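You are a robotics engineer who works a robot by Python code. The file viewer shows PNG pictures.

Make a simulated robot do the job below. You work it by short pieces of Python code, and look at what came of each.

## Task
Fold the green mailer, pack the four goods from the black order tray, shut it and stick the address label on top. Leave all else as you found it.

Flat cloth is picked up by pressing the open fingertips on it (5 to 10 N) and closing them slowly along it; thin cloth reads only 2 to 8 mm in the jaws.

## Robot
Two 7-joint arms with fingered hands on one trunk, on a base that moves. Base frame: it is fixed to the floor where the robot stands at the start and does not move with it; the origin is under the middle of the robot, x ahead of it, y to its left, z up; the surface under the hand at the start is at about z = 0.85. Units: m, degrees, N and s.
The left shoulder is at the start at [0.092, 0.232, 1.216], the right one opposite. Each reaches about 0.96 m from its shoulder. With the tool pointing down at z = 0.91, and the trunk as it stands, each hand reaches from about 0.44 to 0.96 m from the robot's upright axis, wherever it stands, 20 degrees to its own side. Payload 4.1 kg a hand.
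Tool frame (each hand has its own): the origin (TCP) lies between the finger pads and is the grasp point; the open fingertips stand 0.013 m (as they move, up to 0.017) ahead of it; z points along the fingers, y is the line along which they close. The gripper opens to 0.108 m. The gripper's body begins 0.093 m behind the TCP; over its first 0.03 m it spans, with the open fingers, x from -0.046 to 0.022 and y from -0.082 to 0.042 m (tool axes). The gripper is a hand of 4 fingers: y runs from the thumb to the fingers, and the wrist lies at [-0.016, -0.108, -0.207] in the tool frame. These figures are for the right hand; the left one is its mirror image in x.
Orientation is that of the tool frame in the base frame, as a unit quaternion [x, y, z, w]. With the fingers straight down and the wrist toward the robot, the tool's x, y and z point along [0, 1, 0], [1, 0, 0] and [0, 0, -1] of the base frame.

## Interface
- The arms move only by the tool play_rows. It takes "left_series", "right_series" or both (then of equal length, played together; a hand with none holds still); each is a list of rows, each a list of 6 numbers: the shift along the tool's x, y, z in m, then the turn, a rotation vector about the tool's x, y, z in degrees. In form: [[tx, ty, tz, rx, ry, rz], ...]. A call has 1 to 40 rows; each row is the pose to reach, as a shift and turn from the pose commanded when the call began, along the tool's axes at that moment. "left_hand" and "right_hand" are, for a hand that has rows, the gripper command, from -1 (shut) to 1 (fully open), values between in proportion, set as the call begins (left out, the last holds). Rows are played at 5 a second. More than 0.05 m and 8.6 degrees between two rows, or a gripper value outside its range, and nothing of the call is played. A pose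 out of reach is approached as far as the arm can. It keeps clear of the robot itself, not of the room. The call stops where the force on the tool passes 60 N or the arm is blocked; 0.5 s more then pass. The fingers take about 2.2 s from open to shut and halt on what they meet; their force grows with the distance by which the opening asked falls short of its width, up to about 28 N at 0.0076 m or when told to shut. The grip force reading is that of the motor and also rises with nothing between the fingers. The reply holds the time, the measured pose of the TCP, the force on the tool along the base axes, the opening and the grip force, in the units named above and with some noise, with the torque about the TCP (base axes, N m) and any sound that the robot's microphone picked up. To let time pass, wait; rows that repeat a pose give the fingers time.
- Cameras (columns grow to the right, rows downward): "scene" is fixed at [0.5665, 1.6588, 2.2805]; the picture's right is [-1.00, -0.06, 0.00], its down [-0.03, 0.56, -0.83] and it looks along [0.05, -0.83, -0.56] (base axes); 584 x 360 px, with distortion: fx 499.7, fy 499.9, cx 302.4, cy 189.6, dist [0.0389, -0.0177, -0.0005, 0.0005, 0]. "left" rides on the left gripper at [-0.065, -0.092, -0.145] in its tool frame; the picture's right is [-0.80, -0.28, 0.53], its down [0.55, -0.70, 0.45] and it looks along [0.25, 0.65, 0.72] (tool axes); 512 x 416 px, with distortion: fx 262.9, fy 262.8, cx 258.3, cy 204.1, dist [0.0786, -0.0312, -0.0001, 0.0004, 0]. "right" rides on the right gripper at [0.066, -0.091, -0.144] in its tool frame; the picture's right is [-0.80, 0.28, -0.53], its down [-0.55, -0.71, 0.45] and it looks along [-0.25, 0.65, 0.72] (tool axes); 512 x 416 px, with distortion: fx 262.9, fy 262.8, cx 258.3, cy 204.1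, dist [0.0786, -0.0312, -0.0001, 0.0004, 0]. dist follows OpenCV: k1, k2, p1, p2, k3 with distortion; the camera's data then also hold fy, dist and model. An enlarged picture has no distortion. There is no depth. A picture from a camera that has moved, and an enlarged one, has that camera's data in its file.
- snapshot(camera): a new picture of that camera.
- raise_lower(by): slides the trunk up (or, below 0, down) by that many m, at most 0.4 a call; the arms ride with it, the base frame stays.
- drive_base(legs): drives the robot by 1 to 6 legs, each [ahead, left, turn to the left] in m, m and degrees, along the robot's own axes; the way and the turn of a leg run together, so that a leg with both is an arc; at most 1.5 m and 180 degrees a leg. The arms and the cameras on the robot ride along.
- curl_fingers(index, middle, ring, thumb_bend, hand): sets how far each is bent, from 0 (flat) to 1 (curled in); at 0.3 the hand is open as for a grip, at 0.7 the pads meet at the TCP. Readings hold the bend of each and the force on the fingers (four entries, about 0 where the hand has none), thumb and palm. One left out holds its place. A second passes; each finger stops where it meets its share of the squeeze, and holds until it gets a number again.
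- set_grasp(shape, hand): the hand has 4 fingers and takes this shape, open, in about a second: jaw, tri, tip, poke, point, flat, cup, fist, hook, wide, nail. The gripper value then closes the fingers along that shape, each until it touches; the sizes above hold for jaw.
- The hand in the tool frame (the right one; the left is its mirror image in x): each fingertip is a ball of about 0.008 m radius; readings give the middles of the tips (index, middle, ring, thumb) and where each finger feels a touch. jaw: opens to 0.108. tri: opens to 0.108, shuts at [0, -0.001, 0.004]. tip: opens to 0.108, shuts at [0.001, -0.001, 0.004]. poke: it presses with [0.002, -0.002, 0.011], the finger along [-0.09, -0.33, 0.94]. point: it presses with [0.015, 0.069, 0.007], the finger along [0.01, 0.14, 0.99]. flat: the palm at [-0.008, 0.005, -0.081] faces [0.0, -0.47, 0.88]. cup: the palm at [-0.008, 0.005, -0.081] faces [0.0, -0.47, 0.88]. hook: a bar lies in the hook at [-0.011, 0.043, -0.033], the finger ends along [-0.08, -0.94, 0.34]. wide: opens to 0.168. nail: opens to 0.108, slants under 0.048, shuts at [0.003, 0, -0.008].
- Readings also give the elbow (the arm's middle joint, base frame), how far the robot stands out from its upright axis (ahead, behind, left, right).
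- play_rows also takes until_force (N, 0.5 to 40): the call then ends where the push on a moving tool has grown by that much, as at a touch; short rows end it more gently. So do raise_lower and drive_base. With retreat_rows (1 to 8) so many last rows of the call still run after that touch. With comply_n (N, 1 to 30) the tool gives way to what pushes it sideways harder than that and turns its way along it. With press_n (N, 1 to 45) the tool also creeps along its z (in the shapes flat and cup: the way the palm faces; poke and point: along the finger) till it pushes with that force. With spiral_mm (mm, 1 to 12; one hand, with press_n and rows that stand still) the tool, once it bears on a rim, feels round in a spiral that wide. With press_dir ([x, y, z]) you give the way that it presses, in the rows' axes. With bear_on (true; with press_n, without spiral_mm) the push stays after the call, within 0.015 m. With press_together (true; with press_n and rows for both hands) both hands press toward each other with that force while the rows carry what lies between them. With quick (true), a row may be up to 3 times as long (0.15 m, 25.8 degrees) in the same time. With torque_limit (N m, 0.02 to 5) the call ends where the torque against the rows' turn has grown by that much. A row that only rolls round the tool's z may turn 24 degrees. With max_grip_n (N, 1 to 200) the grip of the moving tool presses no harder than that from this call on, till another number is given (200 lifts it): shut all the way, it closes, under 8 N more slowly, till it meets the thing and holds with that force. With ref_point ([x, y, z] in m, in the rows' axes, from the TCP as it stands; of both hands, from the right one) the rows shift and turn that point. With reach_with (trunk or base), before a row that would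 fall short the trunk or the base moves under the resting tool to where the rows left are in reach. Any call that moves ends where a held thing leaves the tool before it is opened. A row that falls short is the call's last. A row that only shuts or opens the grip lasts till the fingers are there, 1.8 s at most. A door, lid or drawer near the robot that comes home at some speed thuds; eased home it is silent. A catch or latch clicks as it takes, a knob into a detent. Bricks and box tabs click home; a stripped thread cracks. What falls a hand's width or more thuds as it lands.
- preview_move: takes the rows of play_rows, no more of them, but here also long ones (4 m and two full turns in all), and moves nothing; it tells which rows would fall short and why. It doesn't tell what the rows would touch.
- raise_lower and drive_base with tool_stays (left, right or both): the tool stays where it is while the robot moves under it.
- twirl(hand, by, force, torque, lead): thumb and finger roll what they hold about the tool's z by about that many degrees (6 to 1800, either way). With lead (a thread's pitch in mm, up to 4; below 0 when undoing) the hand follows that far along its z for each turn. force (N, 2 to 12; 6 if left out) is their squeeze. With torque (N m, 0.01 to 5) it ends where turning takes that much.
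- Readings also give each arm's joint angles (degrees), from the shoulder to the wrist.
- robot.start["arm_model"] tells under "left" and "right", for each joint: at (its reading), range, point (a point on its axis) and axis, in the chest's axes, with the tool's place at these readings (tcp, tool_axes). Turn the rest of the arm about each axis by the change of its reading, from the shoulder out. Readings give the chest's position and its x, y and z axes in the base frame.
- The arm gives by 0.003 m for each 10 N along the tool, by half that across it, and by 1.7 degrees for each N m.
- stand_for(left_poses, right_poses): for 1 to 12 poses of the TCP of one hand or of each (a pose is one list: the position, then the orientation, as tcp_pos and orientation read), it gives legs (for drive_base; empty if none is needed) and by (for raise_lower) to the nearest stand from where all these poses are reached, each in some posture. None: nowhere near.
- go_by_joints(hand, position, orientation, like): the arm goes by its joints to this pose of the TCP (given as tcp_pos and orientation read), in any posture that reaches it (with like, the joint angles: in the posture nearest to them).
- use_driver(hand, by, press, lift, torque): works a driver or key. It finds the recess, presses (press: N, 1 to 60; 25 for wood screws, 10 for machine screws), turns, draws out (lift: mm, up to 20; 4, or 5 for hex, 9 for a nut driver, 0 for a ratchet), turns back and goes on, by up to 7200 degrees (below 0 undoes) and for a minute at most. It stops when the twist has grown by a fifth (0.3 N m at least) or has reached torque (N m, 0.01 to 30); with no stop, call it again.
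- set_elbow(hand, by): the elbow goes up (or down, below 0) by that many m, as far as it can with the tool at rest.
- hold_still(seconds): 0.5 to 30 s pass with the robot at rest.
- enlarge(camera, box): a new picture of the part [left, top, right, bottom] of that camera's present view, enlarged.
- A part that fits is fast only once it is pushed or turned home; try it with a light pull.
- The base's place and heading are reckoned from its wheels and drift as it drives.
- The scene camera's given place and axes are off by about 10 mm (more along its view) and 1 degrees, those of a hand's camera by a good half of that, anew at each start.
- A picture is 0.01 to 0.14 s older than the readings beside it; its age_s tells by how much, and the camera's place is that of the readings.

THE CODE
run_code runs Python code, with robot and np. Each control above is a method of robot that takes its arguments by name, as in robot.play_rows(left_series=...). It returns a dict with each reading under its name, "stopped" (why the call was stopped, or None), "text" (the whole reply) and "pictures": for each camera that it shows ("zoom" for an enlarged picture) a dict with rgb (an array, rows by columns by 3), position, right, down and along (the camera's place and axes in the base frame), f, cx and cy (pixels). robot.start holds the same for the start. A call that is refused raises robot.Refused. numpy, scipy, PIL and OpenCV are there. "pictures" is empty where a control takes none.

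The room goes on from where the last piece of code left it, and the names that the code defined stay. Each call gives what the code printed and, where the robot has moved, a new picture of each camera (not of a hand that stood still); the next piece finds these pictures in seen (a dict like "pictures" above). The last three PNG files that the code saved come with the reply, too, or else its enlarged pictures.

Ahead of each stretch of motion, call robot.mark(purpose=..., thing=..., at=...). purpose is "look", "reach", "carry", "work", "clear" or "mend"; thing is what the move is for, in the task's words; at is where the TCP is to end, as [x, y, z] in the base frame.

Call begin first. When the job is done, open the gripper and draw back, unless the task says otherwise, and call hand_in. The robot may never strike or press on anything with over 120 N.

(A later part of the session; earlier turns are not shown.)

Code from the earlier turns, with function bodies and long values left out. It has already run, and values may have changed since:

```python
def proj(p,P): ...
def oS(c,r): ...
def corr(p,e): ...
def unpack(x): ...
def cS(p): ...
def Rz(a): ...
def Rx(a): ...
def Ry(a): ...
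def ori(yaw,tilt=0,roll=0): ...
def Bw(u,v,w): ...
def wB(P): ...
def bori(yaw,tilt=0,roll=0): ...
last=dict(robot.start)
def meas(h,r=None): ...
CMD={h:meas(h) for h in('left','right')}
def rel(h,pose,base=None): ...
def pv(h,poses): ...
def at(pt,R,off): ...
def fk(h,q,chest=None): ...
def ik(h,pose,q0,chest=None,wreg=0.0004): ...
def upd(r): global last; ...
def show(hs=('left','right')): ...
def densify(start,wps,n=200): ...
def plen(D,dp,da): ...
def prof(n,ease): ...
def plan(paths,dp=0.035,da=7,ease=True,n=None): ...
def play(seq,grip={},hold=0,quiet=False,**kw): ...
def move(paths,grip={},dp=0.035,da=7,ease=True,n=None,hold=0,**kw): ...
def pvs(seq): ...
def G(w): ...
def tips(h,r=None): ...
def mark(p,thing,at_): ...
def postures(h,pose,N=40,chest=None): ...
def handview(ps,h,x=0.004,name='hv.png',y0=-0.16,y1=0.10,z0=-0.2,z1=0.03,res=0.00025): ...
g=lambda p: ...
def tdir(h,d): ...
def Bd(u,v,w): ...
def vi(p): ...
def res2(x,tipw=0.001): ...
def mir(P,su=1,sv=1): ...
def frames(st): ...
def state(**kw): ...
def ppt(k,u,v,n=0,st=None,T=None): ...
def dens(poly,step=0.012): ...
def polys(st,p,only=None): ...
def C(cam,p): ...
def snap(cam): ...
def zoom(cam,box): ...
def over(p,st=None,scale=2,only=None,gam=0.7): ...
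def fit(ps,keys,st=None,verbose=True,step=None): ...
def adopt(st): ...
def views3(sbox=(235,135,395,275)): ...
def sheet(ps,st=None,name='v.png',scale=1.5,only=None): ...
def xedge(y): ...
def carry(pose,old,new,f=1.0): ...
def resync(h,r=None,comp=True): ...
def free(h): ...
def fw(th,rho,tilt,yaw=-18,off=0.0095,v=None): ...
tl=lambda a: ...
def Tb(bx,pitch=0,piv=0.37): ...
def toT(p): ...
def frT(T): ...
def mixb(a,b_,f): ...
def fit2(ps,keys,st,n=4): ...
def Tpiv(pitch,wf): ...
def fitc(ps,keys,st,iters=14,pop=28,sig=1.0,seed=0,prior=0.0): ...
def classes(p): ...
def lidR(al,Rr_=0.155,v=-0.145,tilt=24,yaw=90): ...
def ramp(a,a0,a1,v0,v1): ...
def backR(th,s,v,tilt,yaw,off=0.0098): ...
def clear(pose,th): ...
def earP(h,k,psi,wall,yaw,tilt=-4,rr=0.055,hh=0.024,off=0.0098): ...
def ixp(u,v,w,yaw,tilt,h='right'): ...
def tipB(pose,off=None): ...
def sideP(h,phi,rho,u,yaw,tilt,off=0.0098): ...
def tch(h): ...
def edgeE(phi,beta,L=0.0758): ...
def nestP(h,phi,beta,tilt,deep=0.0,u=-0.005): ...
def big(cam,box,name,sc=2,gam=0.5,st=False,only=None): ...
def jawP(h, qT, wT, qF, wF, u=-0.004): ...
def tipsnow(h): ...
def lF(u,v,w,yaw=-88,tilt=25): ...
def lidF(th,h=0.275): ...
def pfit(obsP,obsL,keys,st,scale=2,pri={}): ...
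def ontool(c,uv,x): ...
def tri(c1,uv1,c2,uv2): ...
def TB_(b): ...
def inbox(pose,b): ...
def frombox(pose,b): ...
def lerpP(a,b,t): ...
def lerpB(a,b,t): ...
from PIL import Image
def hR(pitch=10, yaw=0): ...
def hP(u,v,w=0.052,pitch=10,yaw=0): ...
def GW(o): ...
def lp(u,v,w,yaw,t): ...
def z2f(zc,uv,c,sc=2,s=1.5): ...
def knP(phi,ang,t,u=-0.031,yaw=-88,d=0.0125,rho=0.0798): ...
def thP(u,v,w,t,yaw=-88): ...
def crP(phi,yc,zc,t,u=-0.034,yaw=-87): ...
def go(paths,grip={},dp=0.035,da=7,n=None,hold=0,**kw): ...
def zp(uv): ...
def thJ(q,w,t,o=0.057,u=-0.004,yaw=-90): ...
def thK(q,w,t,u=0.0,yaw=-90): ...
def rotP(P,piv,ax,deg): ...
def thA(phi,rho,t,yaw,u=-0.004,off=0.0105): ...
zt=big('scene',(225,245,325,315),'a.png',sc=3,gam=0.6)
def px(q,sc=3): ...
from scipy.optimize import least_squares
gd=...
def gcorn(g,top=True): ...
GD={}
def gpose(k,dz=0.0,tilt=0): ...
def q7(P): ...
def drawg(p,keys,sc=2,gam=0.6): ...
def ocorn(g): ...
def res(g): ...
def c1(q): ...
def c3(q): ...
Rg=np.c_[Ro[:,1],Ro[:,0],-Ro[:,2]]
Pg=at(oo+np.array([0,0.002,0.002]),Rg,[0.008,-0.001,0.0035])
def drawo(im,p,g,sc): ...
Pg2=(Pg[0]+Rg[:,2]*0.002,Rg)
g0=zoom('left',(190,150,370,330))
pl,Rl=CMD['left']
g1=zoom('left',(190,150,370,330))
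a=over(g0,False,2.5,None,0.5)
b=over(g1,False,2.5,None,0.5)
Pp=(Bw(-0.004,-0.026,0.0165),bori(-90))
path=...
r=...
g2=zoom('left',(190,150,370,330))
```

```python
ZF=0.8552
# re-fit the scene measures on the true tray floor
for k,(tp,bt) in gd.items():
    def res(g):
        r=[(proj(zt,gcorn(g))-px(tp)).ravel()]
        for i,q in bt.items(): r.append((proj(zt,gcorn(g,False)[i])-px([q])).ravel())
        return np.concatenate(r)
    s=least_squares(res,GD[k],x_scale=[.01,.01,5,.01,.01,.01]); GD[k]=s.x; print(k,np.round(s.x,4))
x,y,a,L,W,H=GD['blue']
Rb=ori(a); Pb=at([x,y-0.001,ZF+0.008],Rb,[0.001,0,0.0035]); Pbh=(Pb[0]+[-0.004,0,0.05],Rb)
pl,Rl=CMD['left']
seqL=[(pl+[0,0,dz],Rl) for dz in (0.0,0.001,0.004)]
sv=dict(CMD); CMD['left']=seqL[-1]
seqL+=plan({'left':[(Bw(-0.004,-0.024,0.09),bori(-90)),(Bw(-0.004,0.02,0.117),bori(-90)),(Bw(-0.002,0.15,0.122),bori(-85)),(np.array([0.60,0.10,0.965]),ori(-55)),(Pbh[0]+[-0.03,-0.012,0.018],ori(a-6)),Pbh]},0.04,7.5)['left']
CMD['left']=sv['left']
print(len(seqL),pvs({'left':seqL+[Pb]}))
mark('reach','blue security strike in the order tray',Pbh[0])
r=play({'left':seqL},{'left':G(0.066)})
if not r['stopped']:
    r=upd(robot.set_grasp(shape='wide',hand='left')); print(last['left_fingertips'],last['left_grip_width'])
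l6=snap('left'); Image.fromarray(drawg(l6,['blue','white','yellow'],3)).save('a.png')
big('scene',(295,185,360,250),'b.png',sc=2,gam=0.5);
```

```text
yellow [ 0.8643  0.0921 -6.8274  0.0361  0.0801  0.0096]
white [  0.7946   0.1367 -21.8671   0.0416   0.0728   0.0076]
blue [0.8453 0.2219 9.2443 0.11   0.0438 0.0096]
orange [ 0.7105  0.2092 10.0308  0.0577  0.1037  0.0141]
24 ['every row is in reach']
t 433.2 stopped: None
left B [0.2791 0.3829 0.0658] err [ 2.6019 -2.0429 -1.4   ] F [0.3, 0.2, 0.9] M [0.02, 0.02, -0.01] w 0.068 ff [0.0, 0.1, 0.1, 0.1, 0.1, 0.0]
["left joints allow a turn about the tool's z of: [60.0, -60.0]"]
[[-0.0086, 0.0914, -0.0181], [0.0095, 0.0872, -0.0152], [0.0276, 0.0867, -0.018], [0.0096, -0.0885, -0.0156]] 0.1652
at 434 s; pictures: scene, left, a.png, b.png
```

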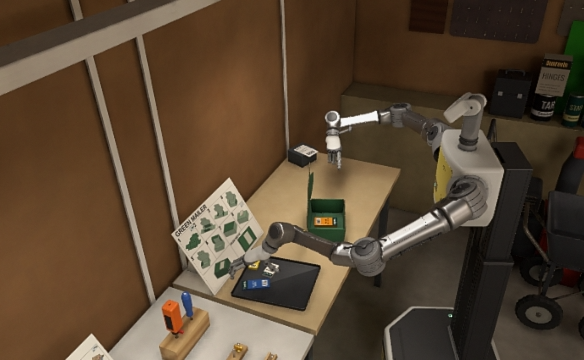

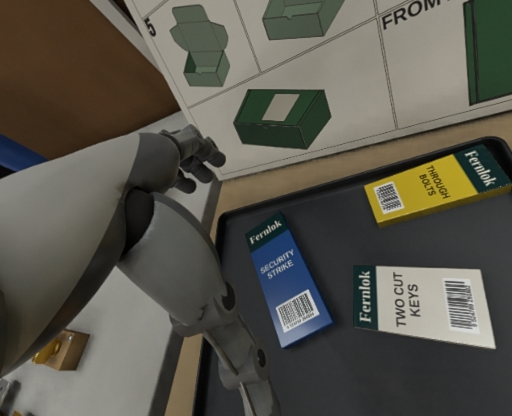

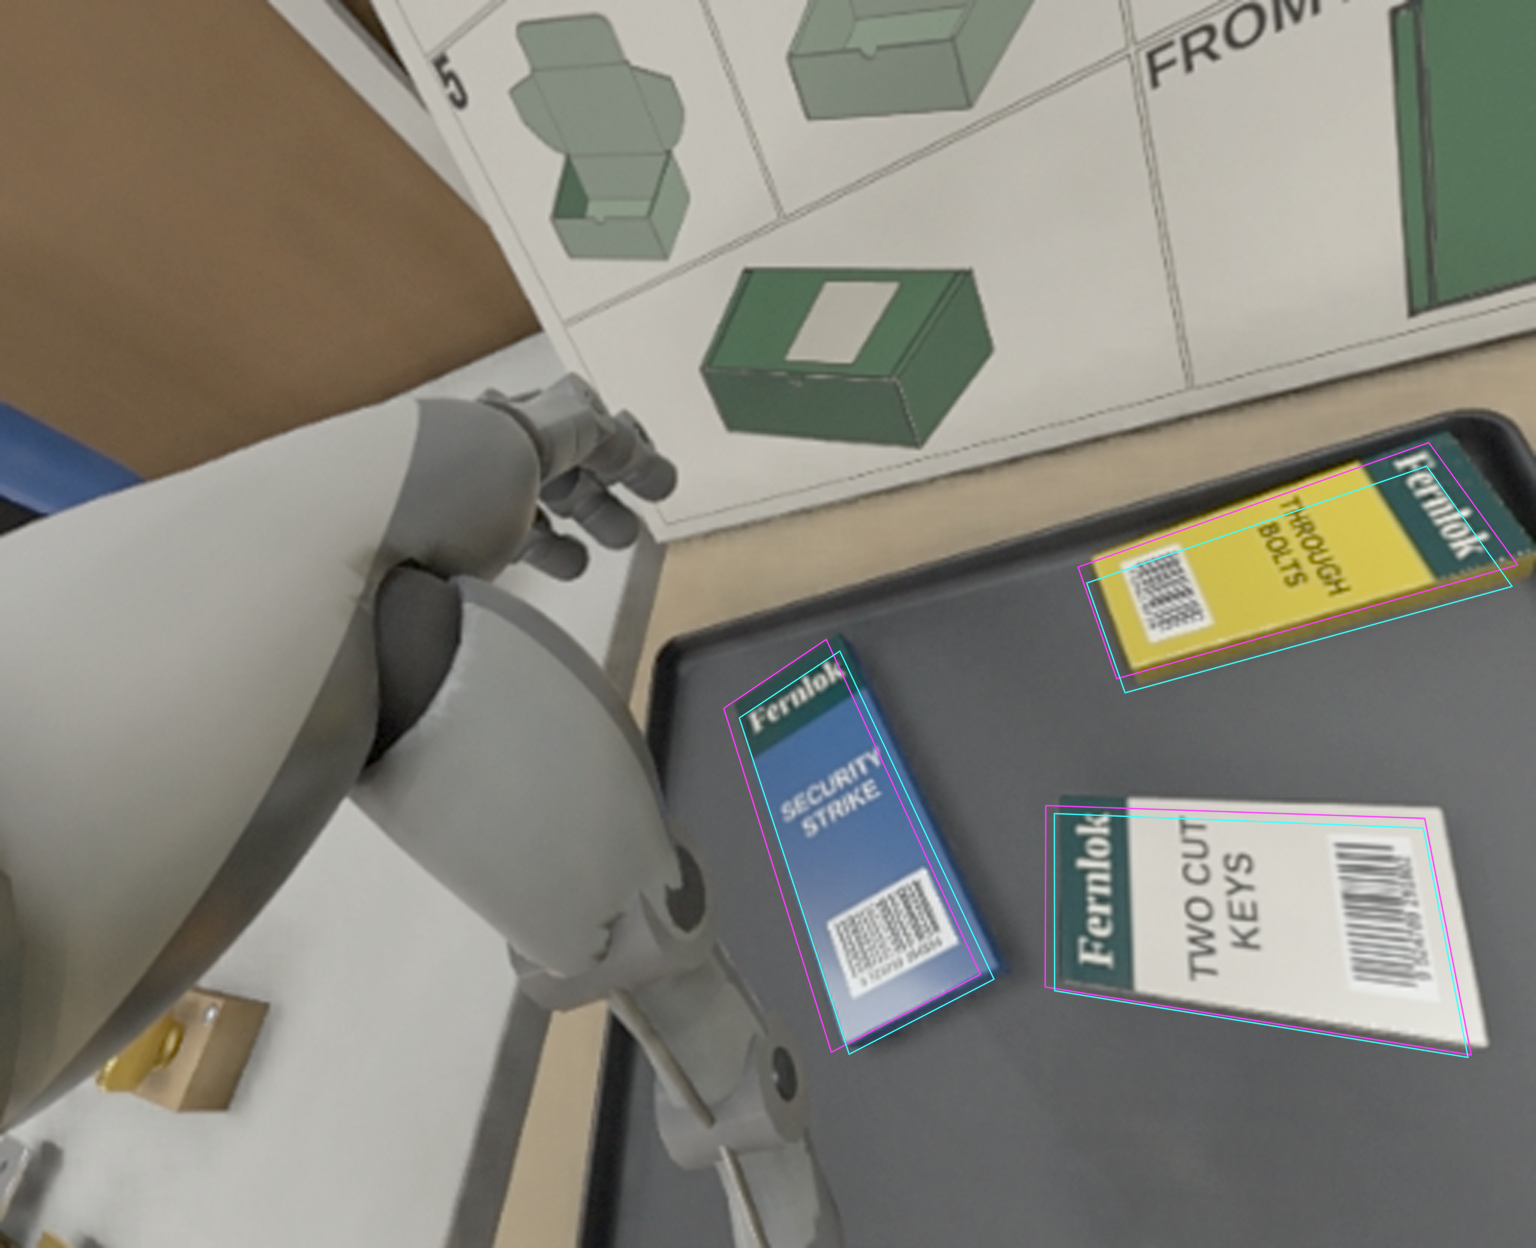

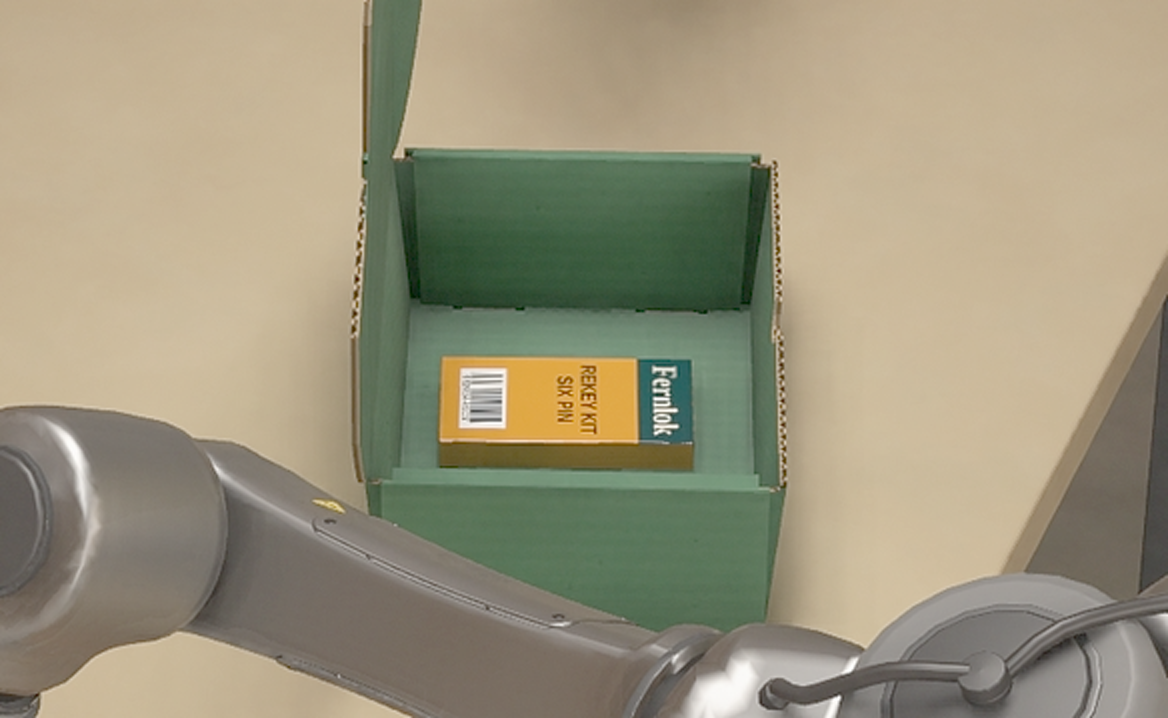

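```python
free('left'); CMD['left']=(meas('left')[0],CMD['left'][1])
Pb=at([x,y-0.002,ZF+0.008],Rb,[0.001,0,0.0035])
mark('reach','blue security strike in the order tray',Pb[0])
r=move({'left':[(Pb[0]+[0,0,0.016],Rb)]},{'left':GW(0.119)},dp=0.012)
print(last['left_fingertips'],last['left_grip_width']); print(tips('left').round(4))
l7=snap('left'); Image.fromarray(drawg(l7,['blue','white','yellow'],3)).save('a.png')
big('scene',(228,262,278,305),'b.png',sc=2.5,gam=0.5);
```

```text
left book reset
t 435.6 stopped: None
left B [0.2784 0.3839 0.0342] err [-2.0981 -0.0429  1.    ] F [0.0, 0.4, -0.2] M [0.0, 0.0, 0.01] w 0.1225 ff [0.1, 0.0, 0.0, 0.0, 0.0, 0.0]
["left joints allow a turn about the tool's z of: [50.0, -50.0]"]
[[-0.0088, 0.0673, 0.0001], [0.0097, 0.0675, 0.0008], [0.029, 0.0674, -0.003], [0.008, -0.0671, -0.0023]] 0.1225
[[0.9112 0.2206 0.8833]
 [0.9086 0.239  0.8826]
 [0.9055 0.258  0.8865]
 [0.7759 0.2164 0.8863]]
at 436 s; pictures: scene, left, a.png, b.png
```

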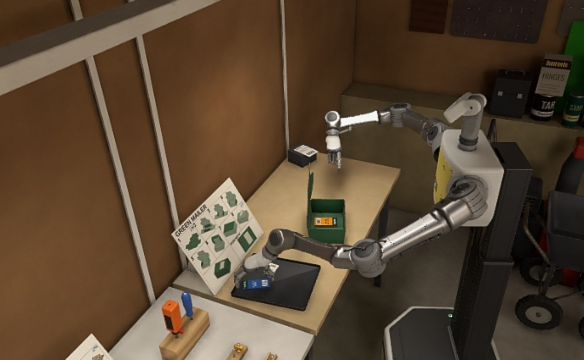

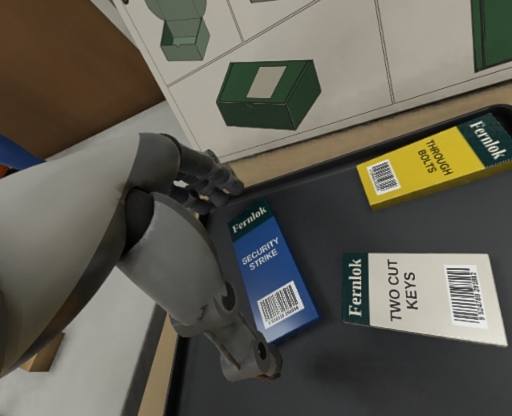

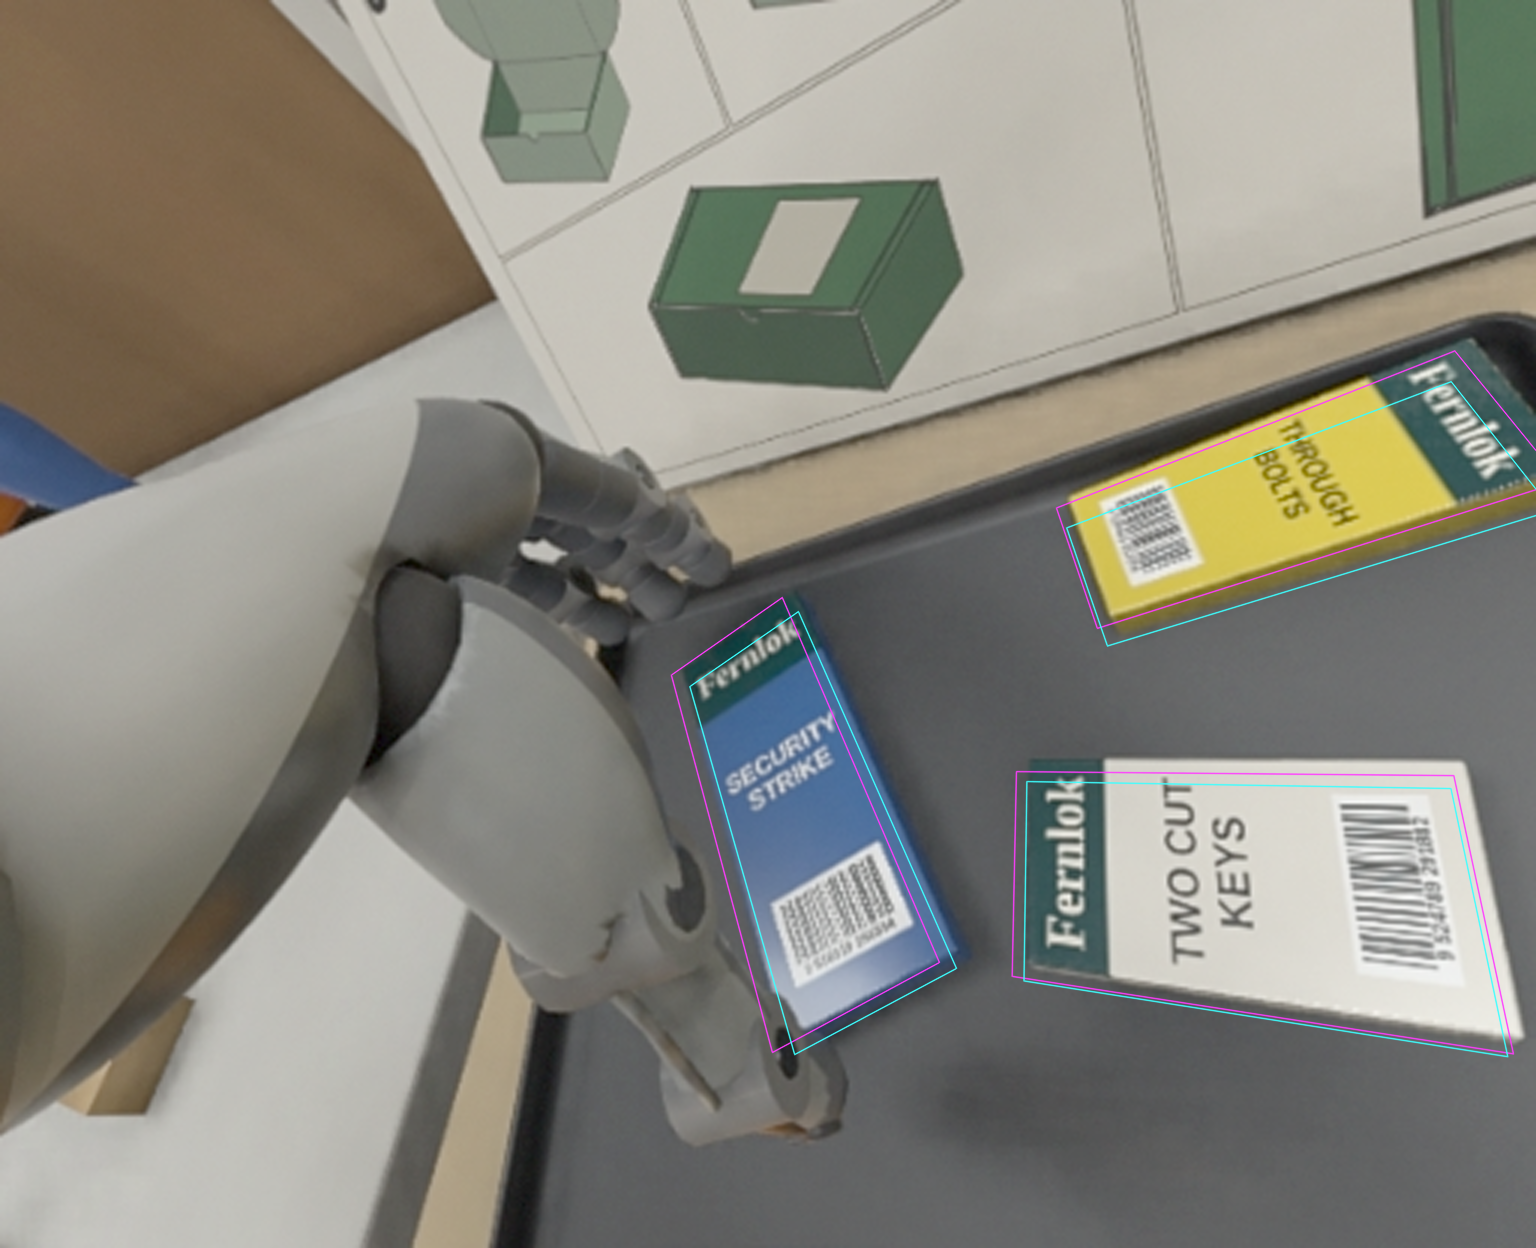

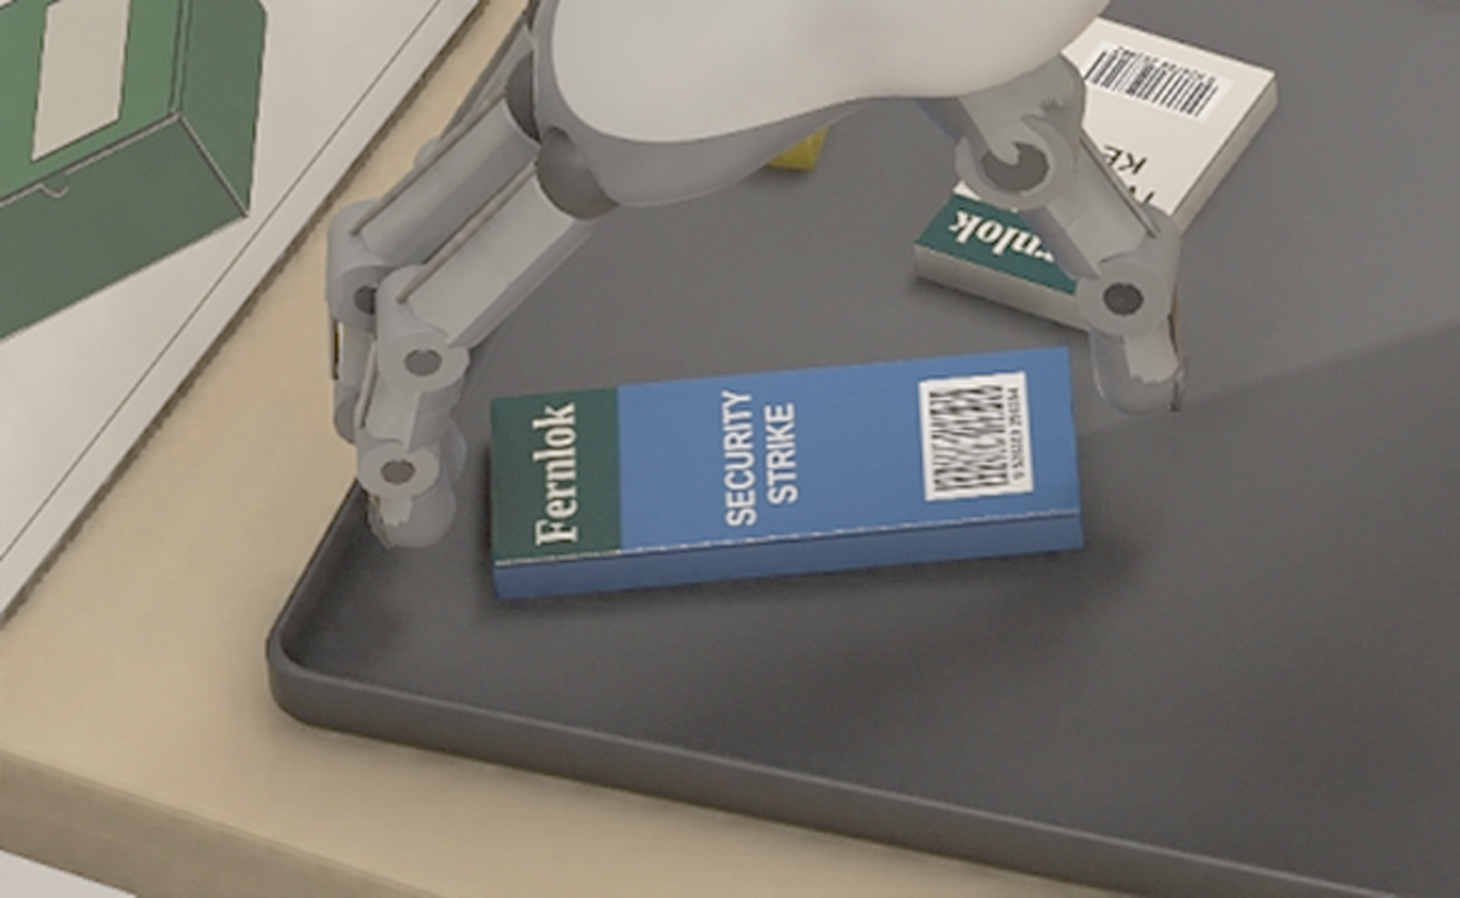

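```python
Rb=ori(a,1.1); pb=np.array([CMD['left'][0][0]-0.0008,CMD['left'][0][1],0.866])
r=play({'left':[(pb+[0,0,d],Rb) for d in (0.014,0.009,0.004,0.001,-0.001,-0.003,-0.005,-0.007)]},{'left':GW(0.113)},until_force=2.5)
print(last['left_fingertips'],last.get('left_touch')); print(tips('left').round(4))
big('scene',(228,262,278,305),'b.png',sc=2.5,gam=0.5);
```

```text
t 437.8 stopped: stopped in row 8 (left hand): the force on the tool changed by as much as was asked; the commanded pose now lies on the row's line, as far along as the tool got
left B [0.2792 0.385  0.0143] err [0. 0. 0.] F [-0.2, -0.2, -0.3] M [0.04, -0.03, 0.0] w 0.1151 ff [0.0, 0.4, 0.0, 0.1, 0.1, 0.0]
["left joints allow a turn about the tool's z of: [40.0, -50.0]", "stopped in row 8 (left hand): the force on the tool changed by as much as was asked; the commanded pose now lies on the row's line, as far along as the tool got"]
[[-0.0089, 0.0635, 0.0018], [0.0093, 0.0633, 0.0026], [0.0273, 0.0653, -0.0006], [0.0083, -0.0637, -0.0003]] [None, [0.0142, 0.0673, 0.0105], None, None]
[[0.9083 0.2214 0.8631]
 [0.9052 0.2394 0.8623]
 [0.9042 0.2574 0.8656]
 [0.78   0.218  0.863 ]]
at 438 s; pictures: scene, left, b.png
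```

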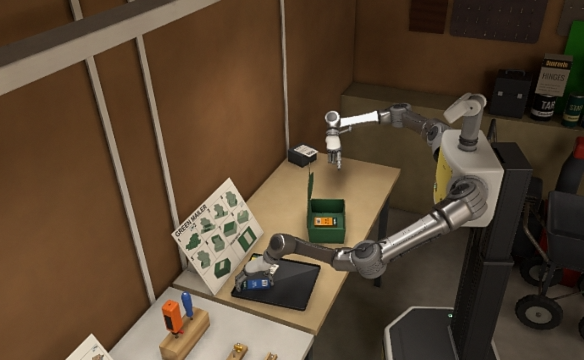

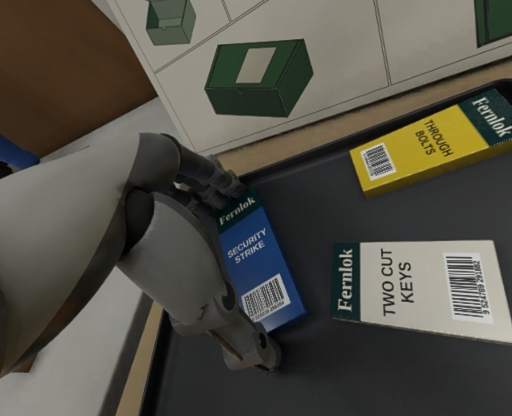

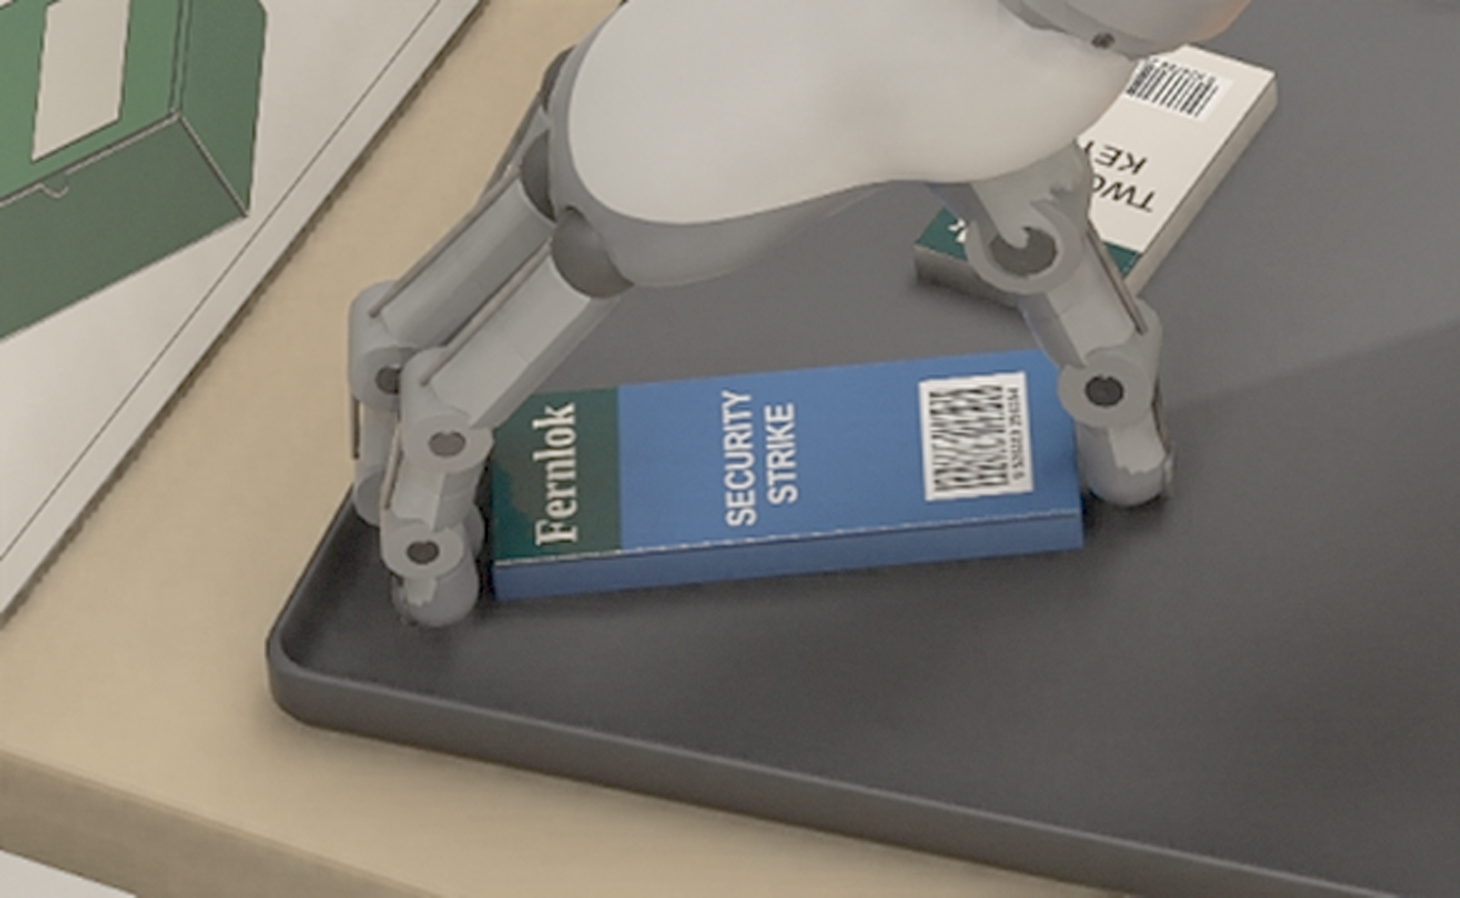

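```python
ZF=0.8544
r=play({'left':[CMD['left']]},{'left':-1},hold=4,max_grip_n=5)
print(last['left_fingertips'],last.get('left_touch'),last['left_finger_force']); print(tips('left').round(4))
g0=zoom('left',(190,170,350,360))
pl,Rl=CMD['left']
mark('carry','blue security strike into the mailer',Bw(0,-0.02,0.03))
r=play({'left':[(pl+[0,0,d],Rl) for d in (0.004,0.010,0.016)]})
print(last['left_fingertips'],last.get('left_touch'),last['left_finger_force']); print(tips('left').round(4))
g1=zoom('left',(190,170,350,360))
Image.fromarray(np.hstack([over(g0,False,1.9,None,0.5),over(g1,False,1.9,None,0.5)])).save('a.png')
big('scene',(228,262,278,305),'b.png',sc=2.5,gam=0.5);
```

```text
t 439.5 stopped: None
left B [0.2784 0.3854 0.0161] err [-0.8  0.4  1.8] F [0.8, -0.2, 1.9] M [-0.02, -0.22, 0.0] w 0.1056 ff [6.7, 0.7, 0.0, 0.1, 5.4, 0.0]
["left joints allow a turn about the tool's z of: [40.0, -50.0]"]
[[-0.0089, 0.0606, 0.0042], [0.0104, 0.0618, 0.0036], [0.0266, 0.0573, -0.0006], [0.0086, -0.0626, 0.0008]] [[-0.0089, 0.0551, 0.0025], [0.0095, 0.0549, 0.0021], None, [0.0065, -0.0551, -0.0002]] 5.3
[[0.9047 0.2213 0.8627]
 [0.9028 0.2405 0.8633]
 [0.8957 0.2558 0.8674]
 [0.7803 0.2189 0.8635]]
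t 440.6 stopped: None
left B [0.279  0.3843 0.0297] err [-0.2 -0.7 -0.6] F [0.0, 0.1, -1.3] M [-0.02, 0.02, 0.01] w 0.1056 ff [3.0, 1.4, 0.1, 0.0, 4.3, 0.0]
["left joints allow a turn about the tool's z of: [50.0, -50.0]"]
[[-0.0089, 0.0606, 0.0042], [0.0098, 0.0619, 0.0043], [0.0266, 0.0573, -0.0006], [0.0071, -0.0624, 0.0022]] [[-0.0079, 0.0546, 0.0066], [0.0099, 0.0553, 0.0043], None, [0.0069, -0.0549, 0.0008]] 5.2
[[0.9053 0.2201 0.8759]
 [0.9036 0.2388 0.8758]
 [0.8964 0.2546 0.8807]
 [0.7813 0.2165 0.8761]]
at 441 s; pictures: scene, left, a.png, b.png
```

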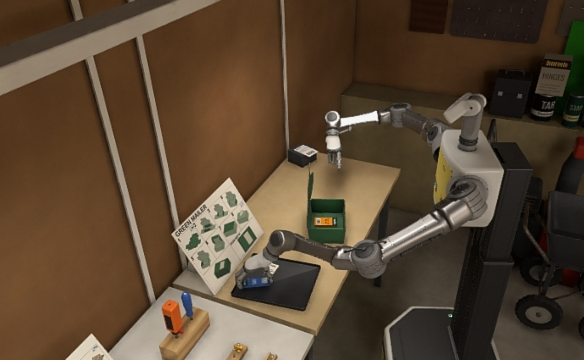

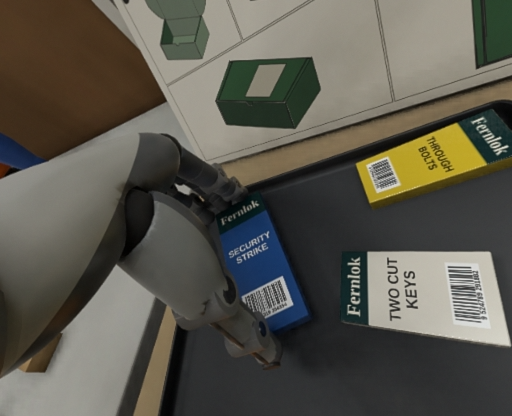

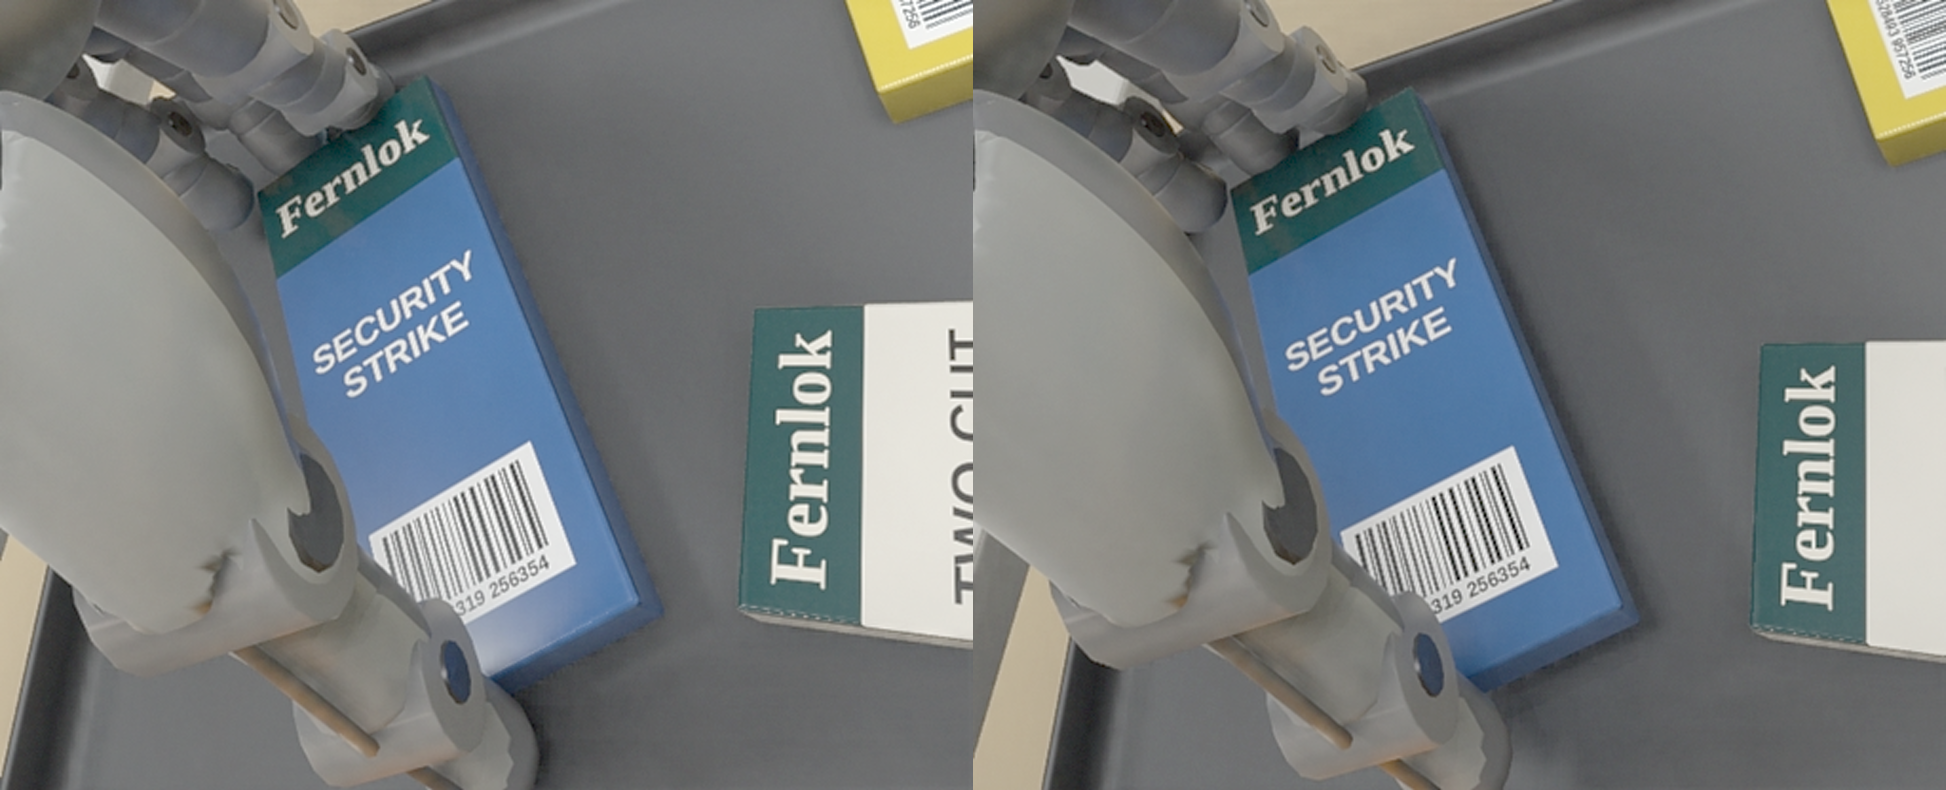

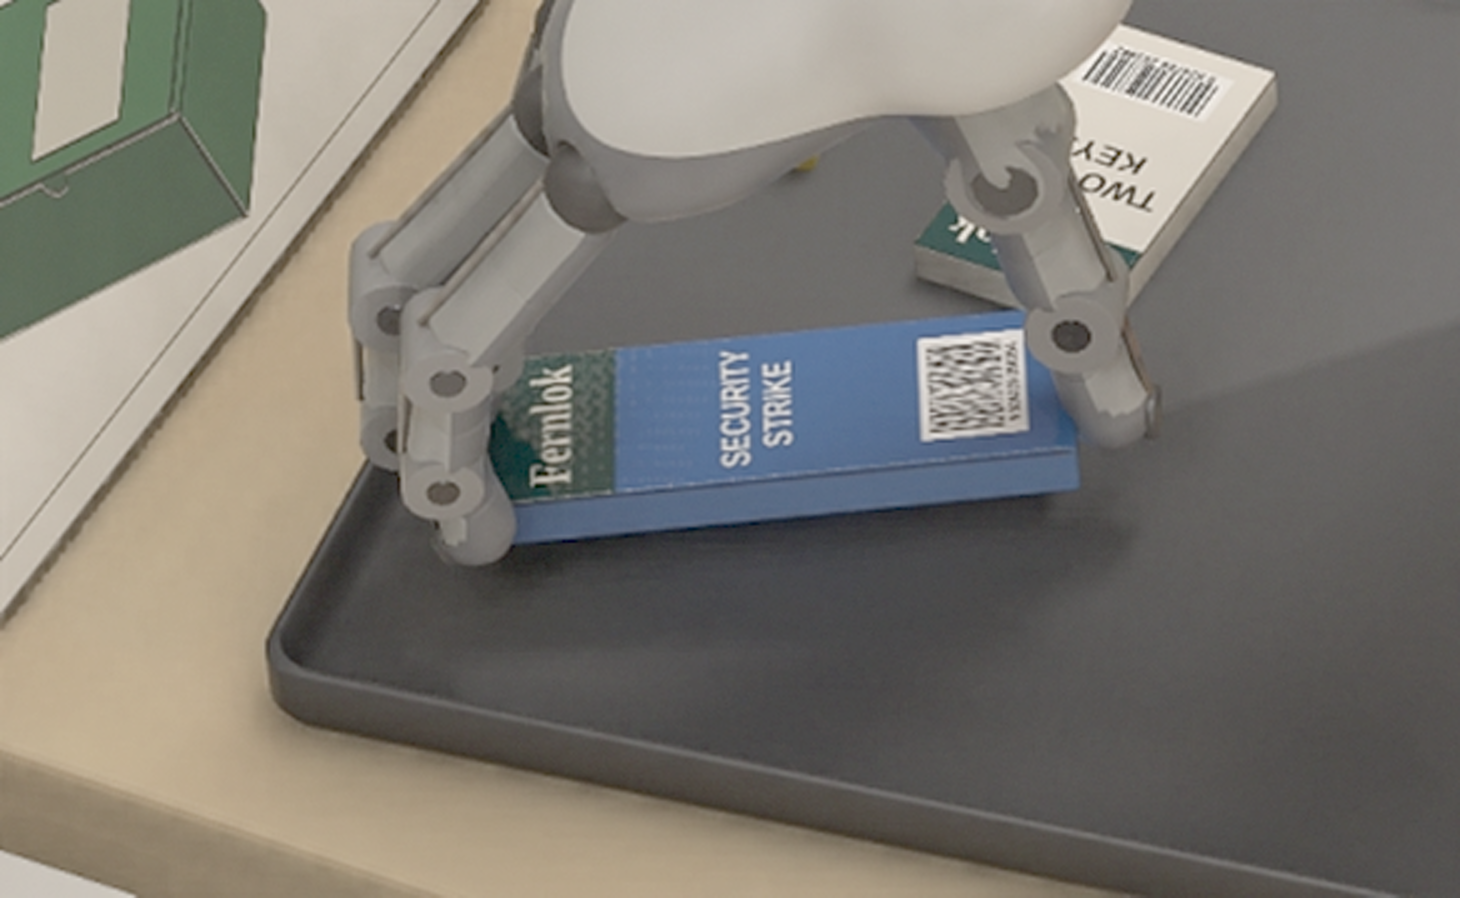

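```python
pl,Rl=CMD['left']
r=move({'left':[(np.array([0.79,0.222,0.882]),Rl),(np.array([0.72,0.205,0.884]),ori(-8,1.1))]},dp=0.03,da=6)
print(last['left_fingertips'],last.get('left_touch'),last['left_finger_force'])
g2=zoom('left',(190,170,350,360))
a_=over(g1,False,2.5,None,0.5); b_=over(g2,False,2.5,None,0.5)
Image.fromarray(((a_.astype(int)+b_)//2).astype(np.uint8)).save('a.png')
big('scene',(255,255,315,305),'b.png',sc=2.5,gam=0.5);
```

```text
t 442.1 stopped: stopped in row 5 (left hand): the held thing left the tool; the commanded pose is now the measured one
left B [0.2092 0.3836 0.0348] err [0. 0. 0.] F [-0.4, -0.8, -0.5] M [-0.01, 0.04, -0.03] w 0.0993 ff [0.0, 0.0, 0.0, 0.0, 0.0, 0.1]
["left joints allow a turn about the tool's z of: [90.0, -90.0]", 'stopped in row 5 (left hand): the held thing left the tool; the commanded pose is now the measured one']
[[-0.0079, 0.0523, 0.0059], [0.0102, 0.0557, 0.0038], [0.0272, 0.0496, -0.0006], [0.0063, -0.0539, 0.0033]] None 0.2
at 443 s; pictures: scene, left, a.png, b.png
```

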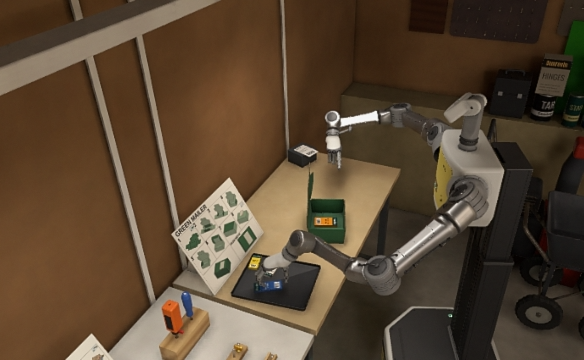

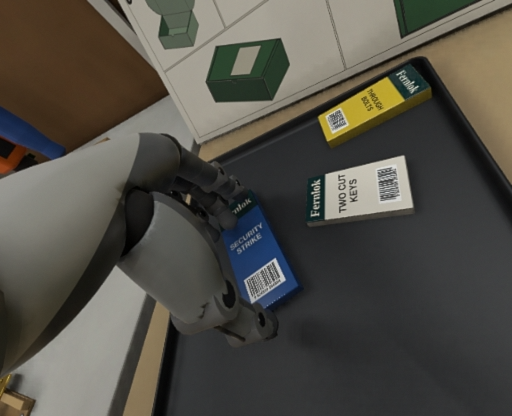

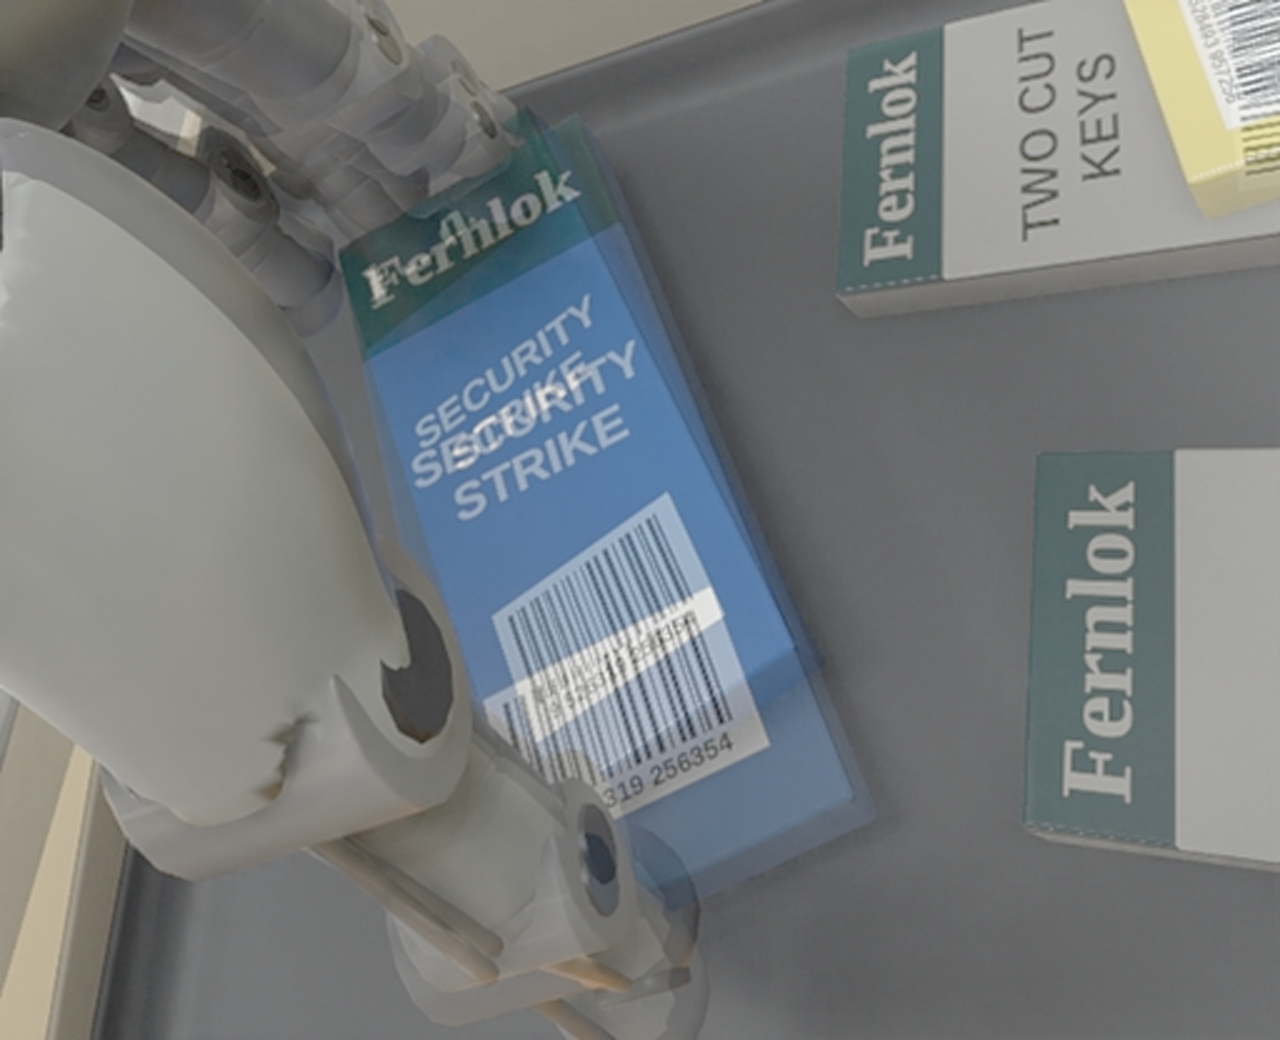

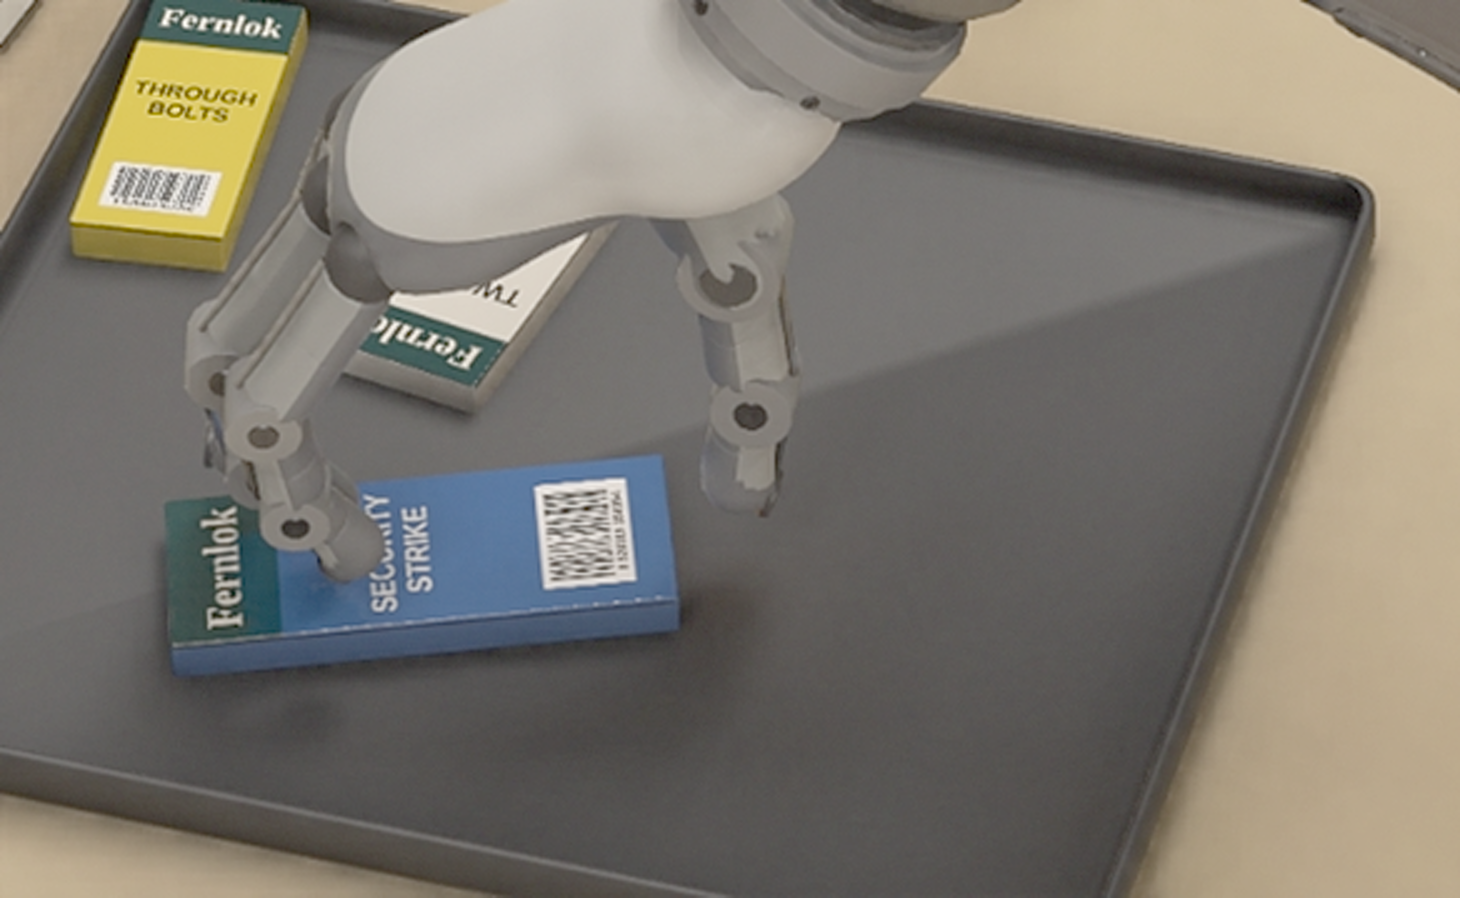

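```python
r=upd(robot.set_grasp(shape='nail',hand='left')); print(last['left_fingertips'],last['left_grip_width'])
x,y,a,L,W,H=GD['white']
Rw=ori(a); Pwh=(np.array([x,y-0.002,ZF+0.035]),Rw)
pl,Rl=CMD['left']
mark('reach','white two cut keys in the order tray',Pwh[0])
r=move({'left':[(np.array([0.785,0.18,0.897]),ori(-8)),Pwh]},{'left':G(0.047)},dp=0.02,da=5)
print(last['left_fingertips'],last['left_grip_width'],last['left_bend']); print(tips('left').round(4))
l8=snap('left'); Image.fromarray(drawg(l8,['white','yellow'],3)).save('a.png')
zs_=big('scene',(245,250,295,295),'b.png',sc=2.5,gam=0.5)
big('left',(190,150,350,350),'c.png',sc=2.5,gam=0.45);
```

```text
[[-0.0012, 0.0557, 0.0045], [0.0107, -0.0053, -0.0486], [0.0256, -0.0094, -0.0569], [0.0067, -0.0577, 0.0024]] 0.1028
t 447.7 stopped: None
left B [0.2286 0.2986 0.0398] err [-0.9545 -1.0923 -0.1   ] F [0.3, 0.3, -0.9] M [0.0, 0.0, -0.02] w 0.0501 ff [0.1, 0.0, 0.0, 0.0, 0.0, 0.1]
["left joints allow a turn about the tool's z of: [60.0, -100.0]"]
[[0.0002, 0.0304, -0.007], [0.0101, -0.0039, -0.0517], [0.0276, -0.0078, -0.0608], [0.0021, -0.0304, -0.0077]] 0.0501 [0.59, 0.94, 0.96, 0.31]
[[0.822  0.1226 0.8963]
 [0.7936 0.1443 0.941 ]
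 [0.7964 0.162  0.9502]
 [0.7661 0.1467 0.897 ]]
at 448 s; pictures: scene, left, a.png, b.png, c.png
```

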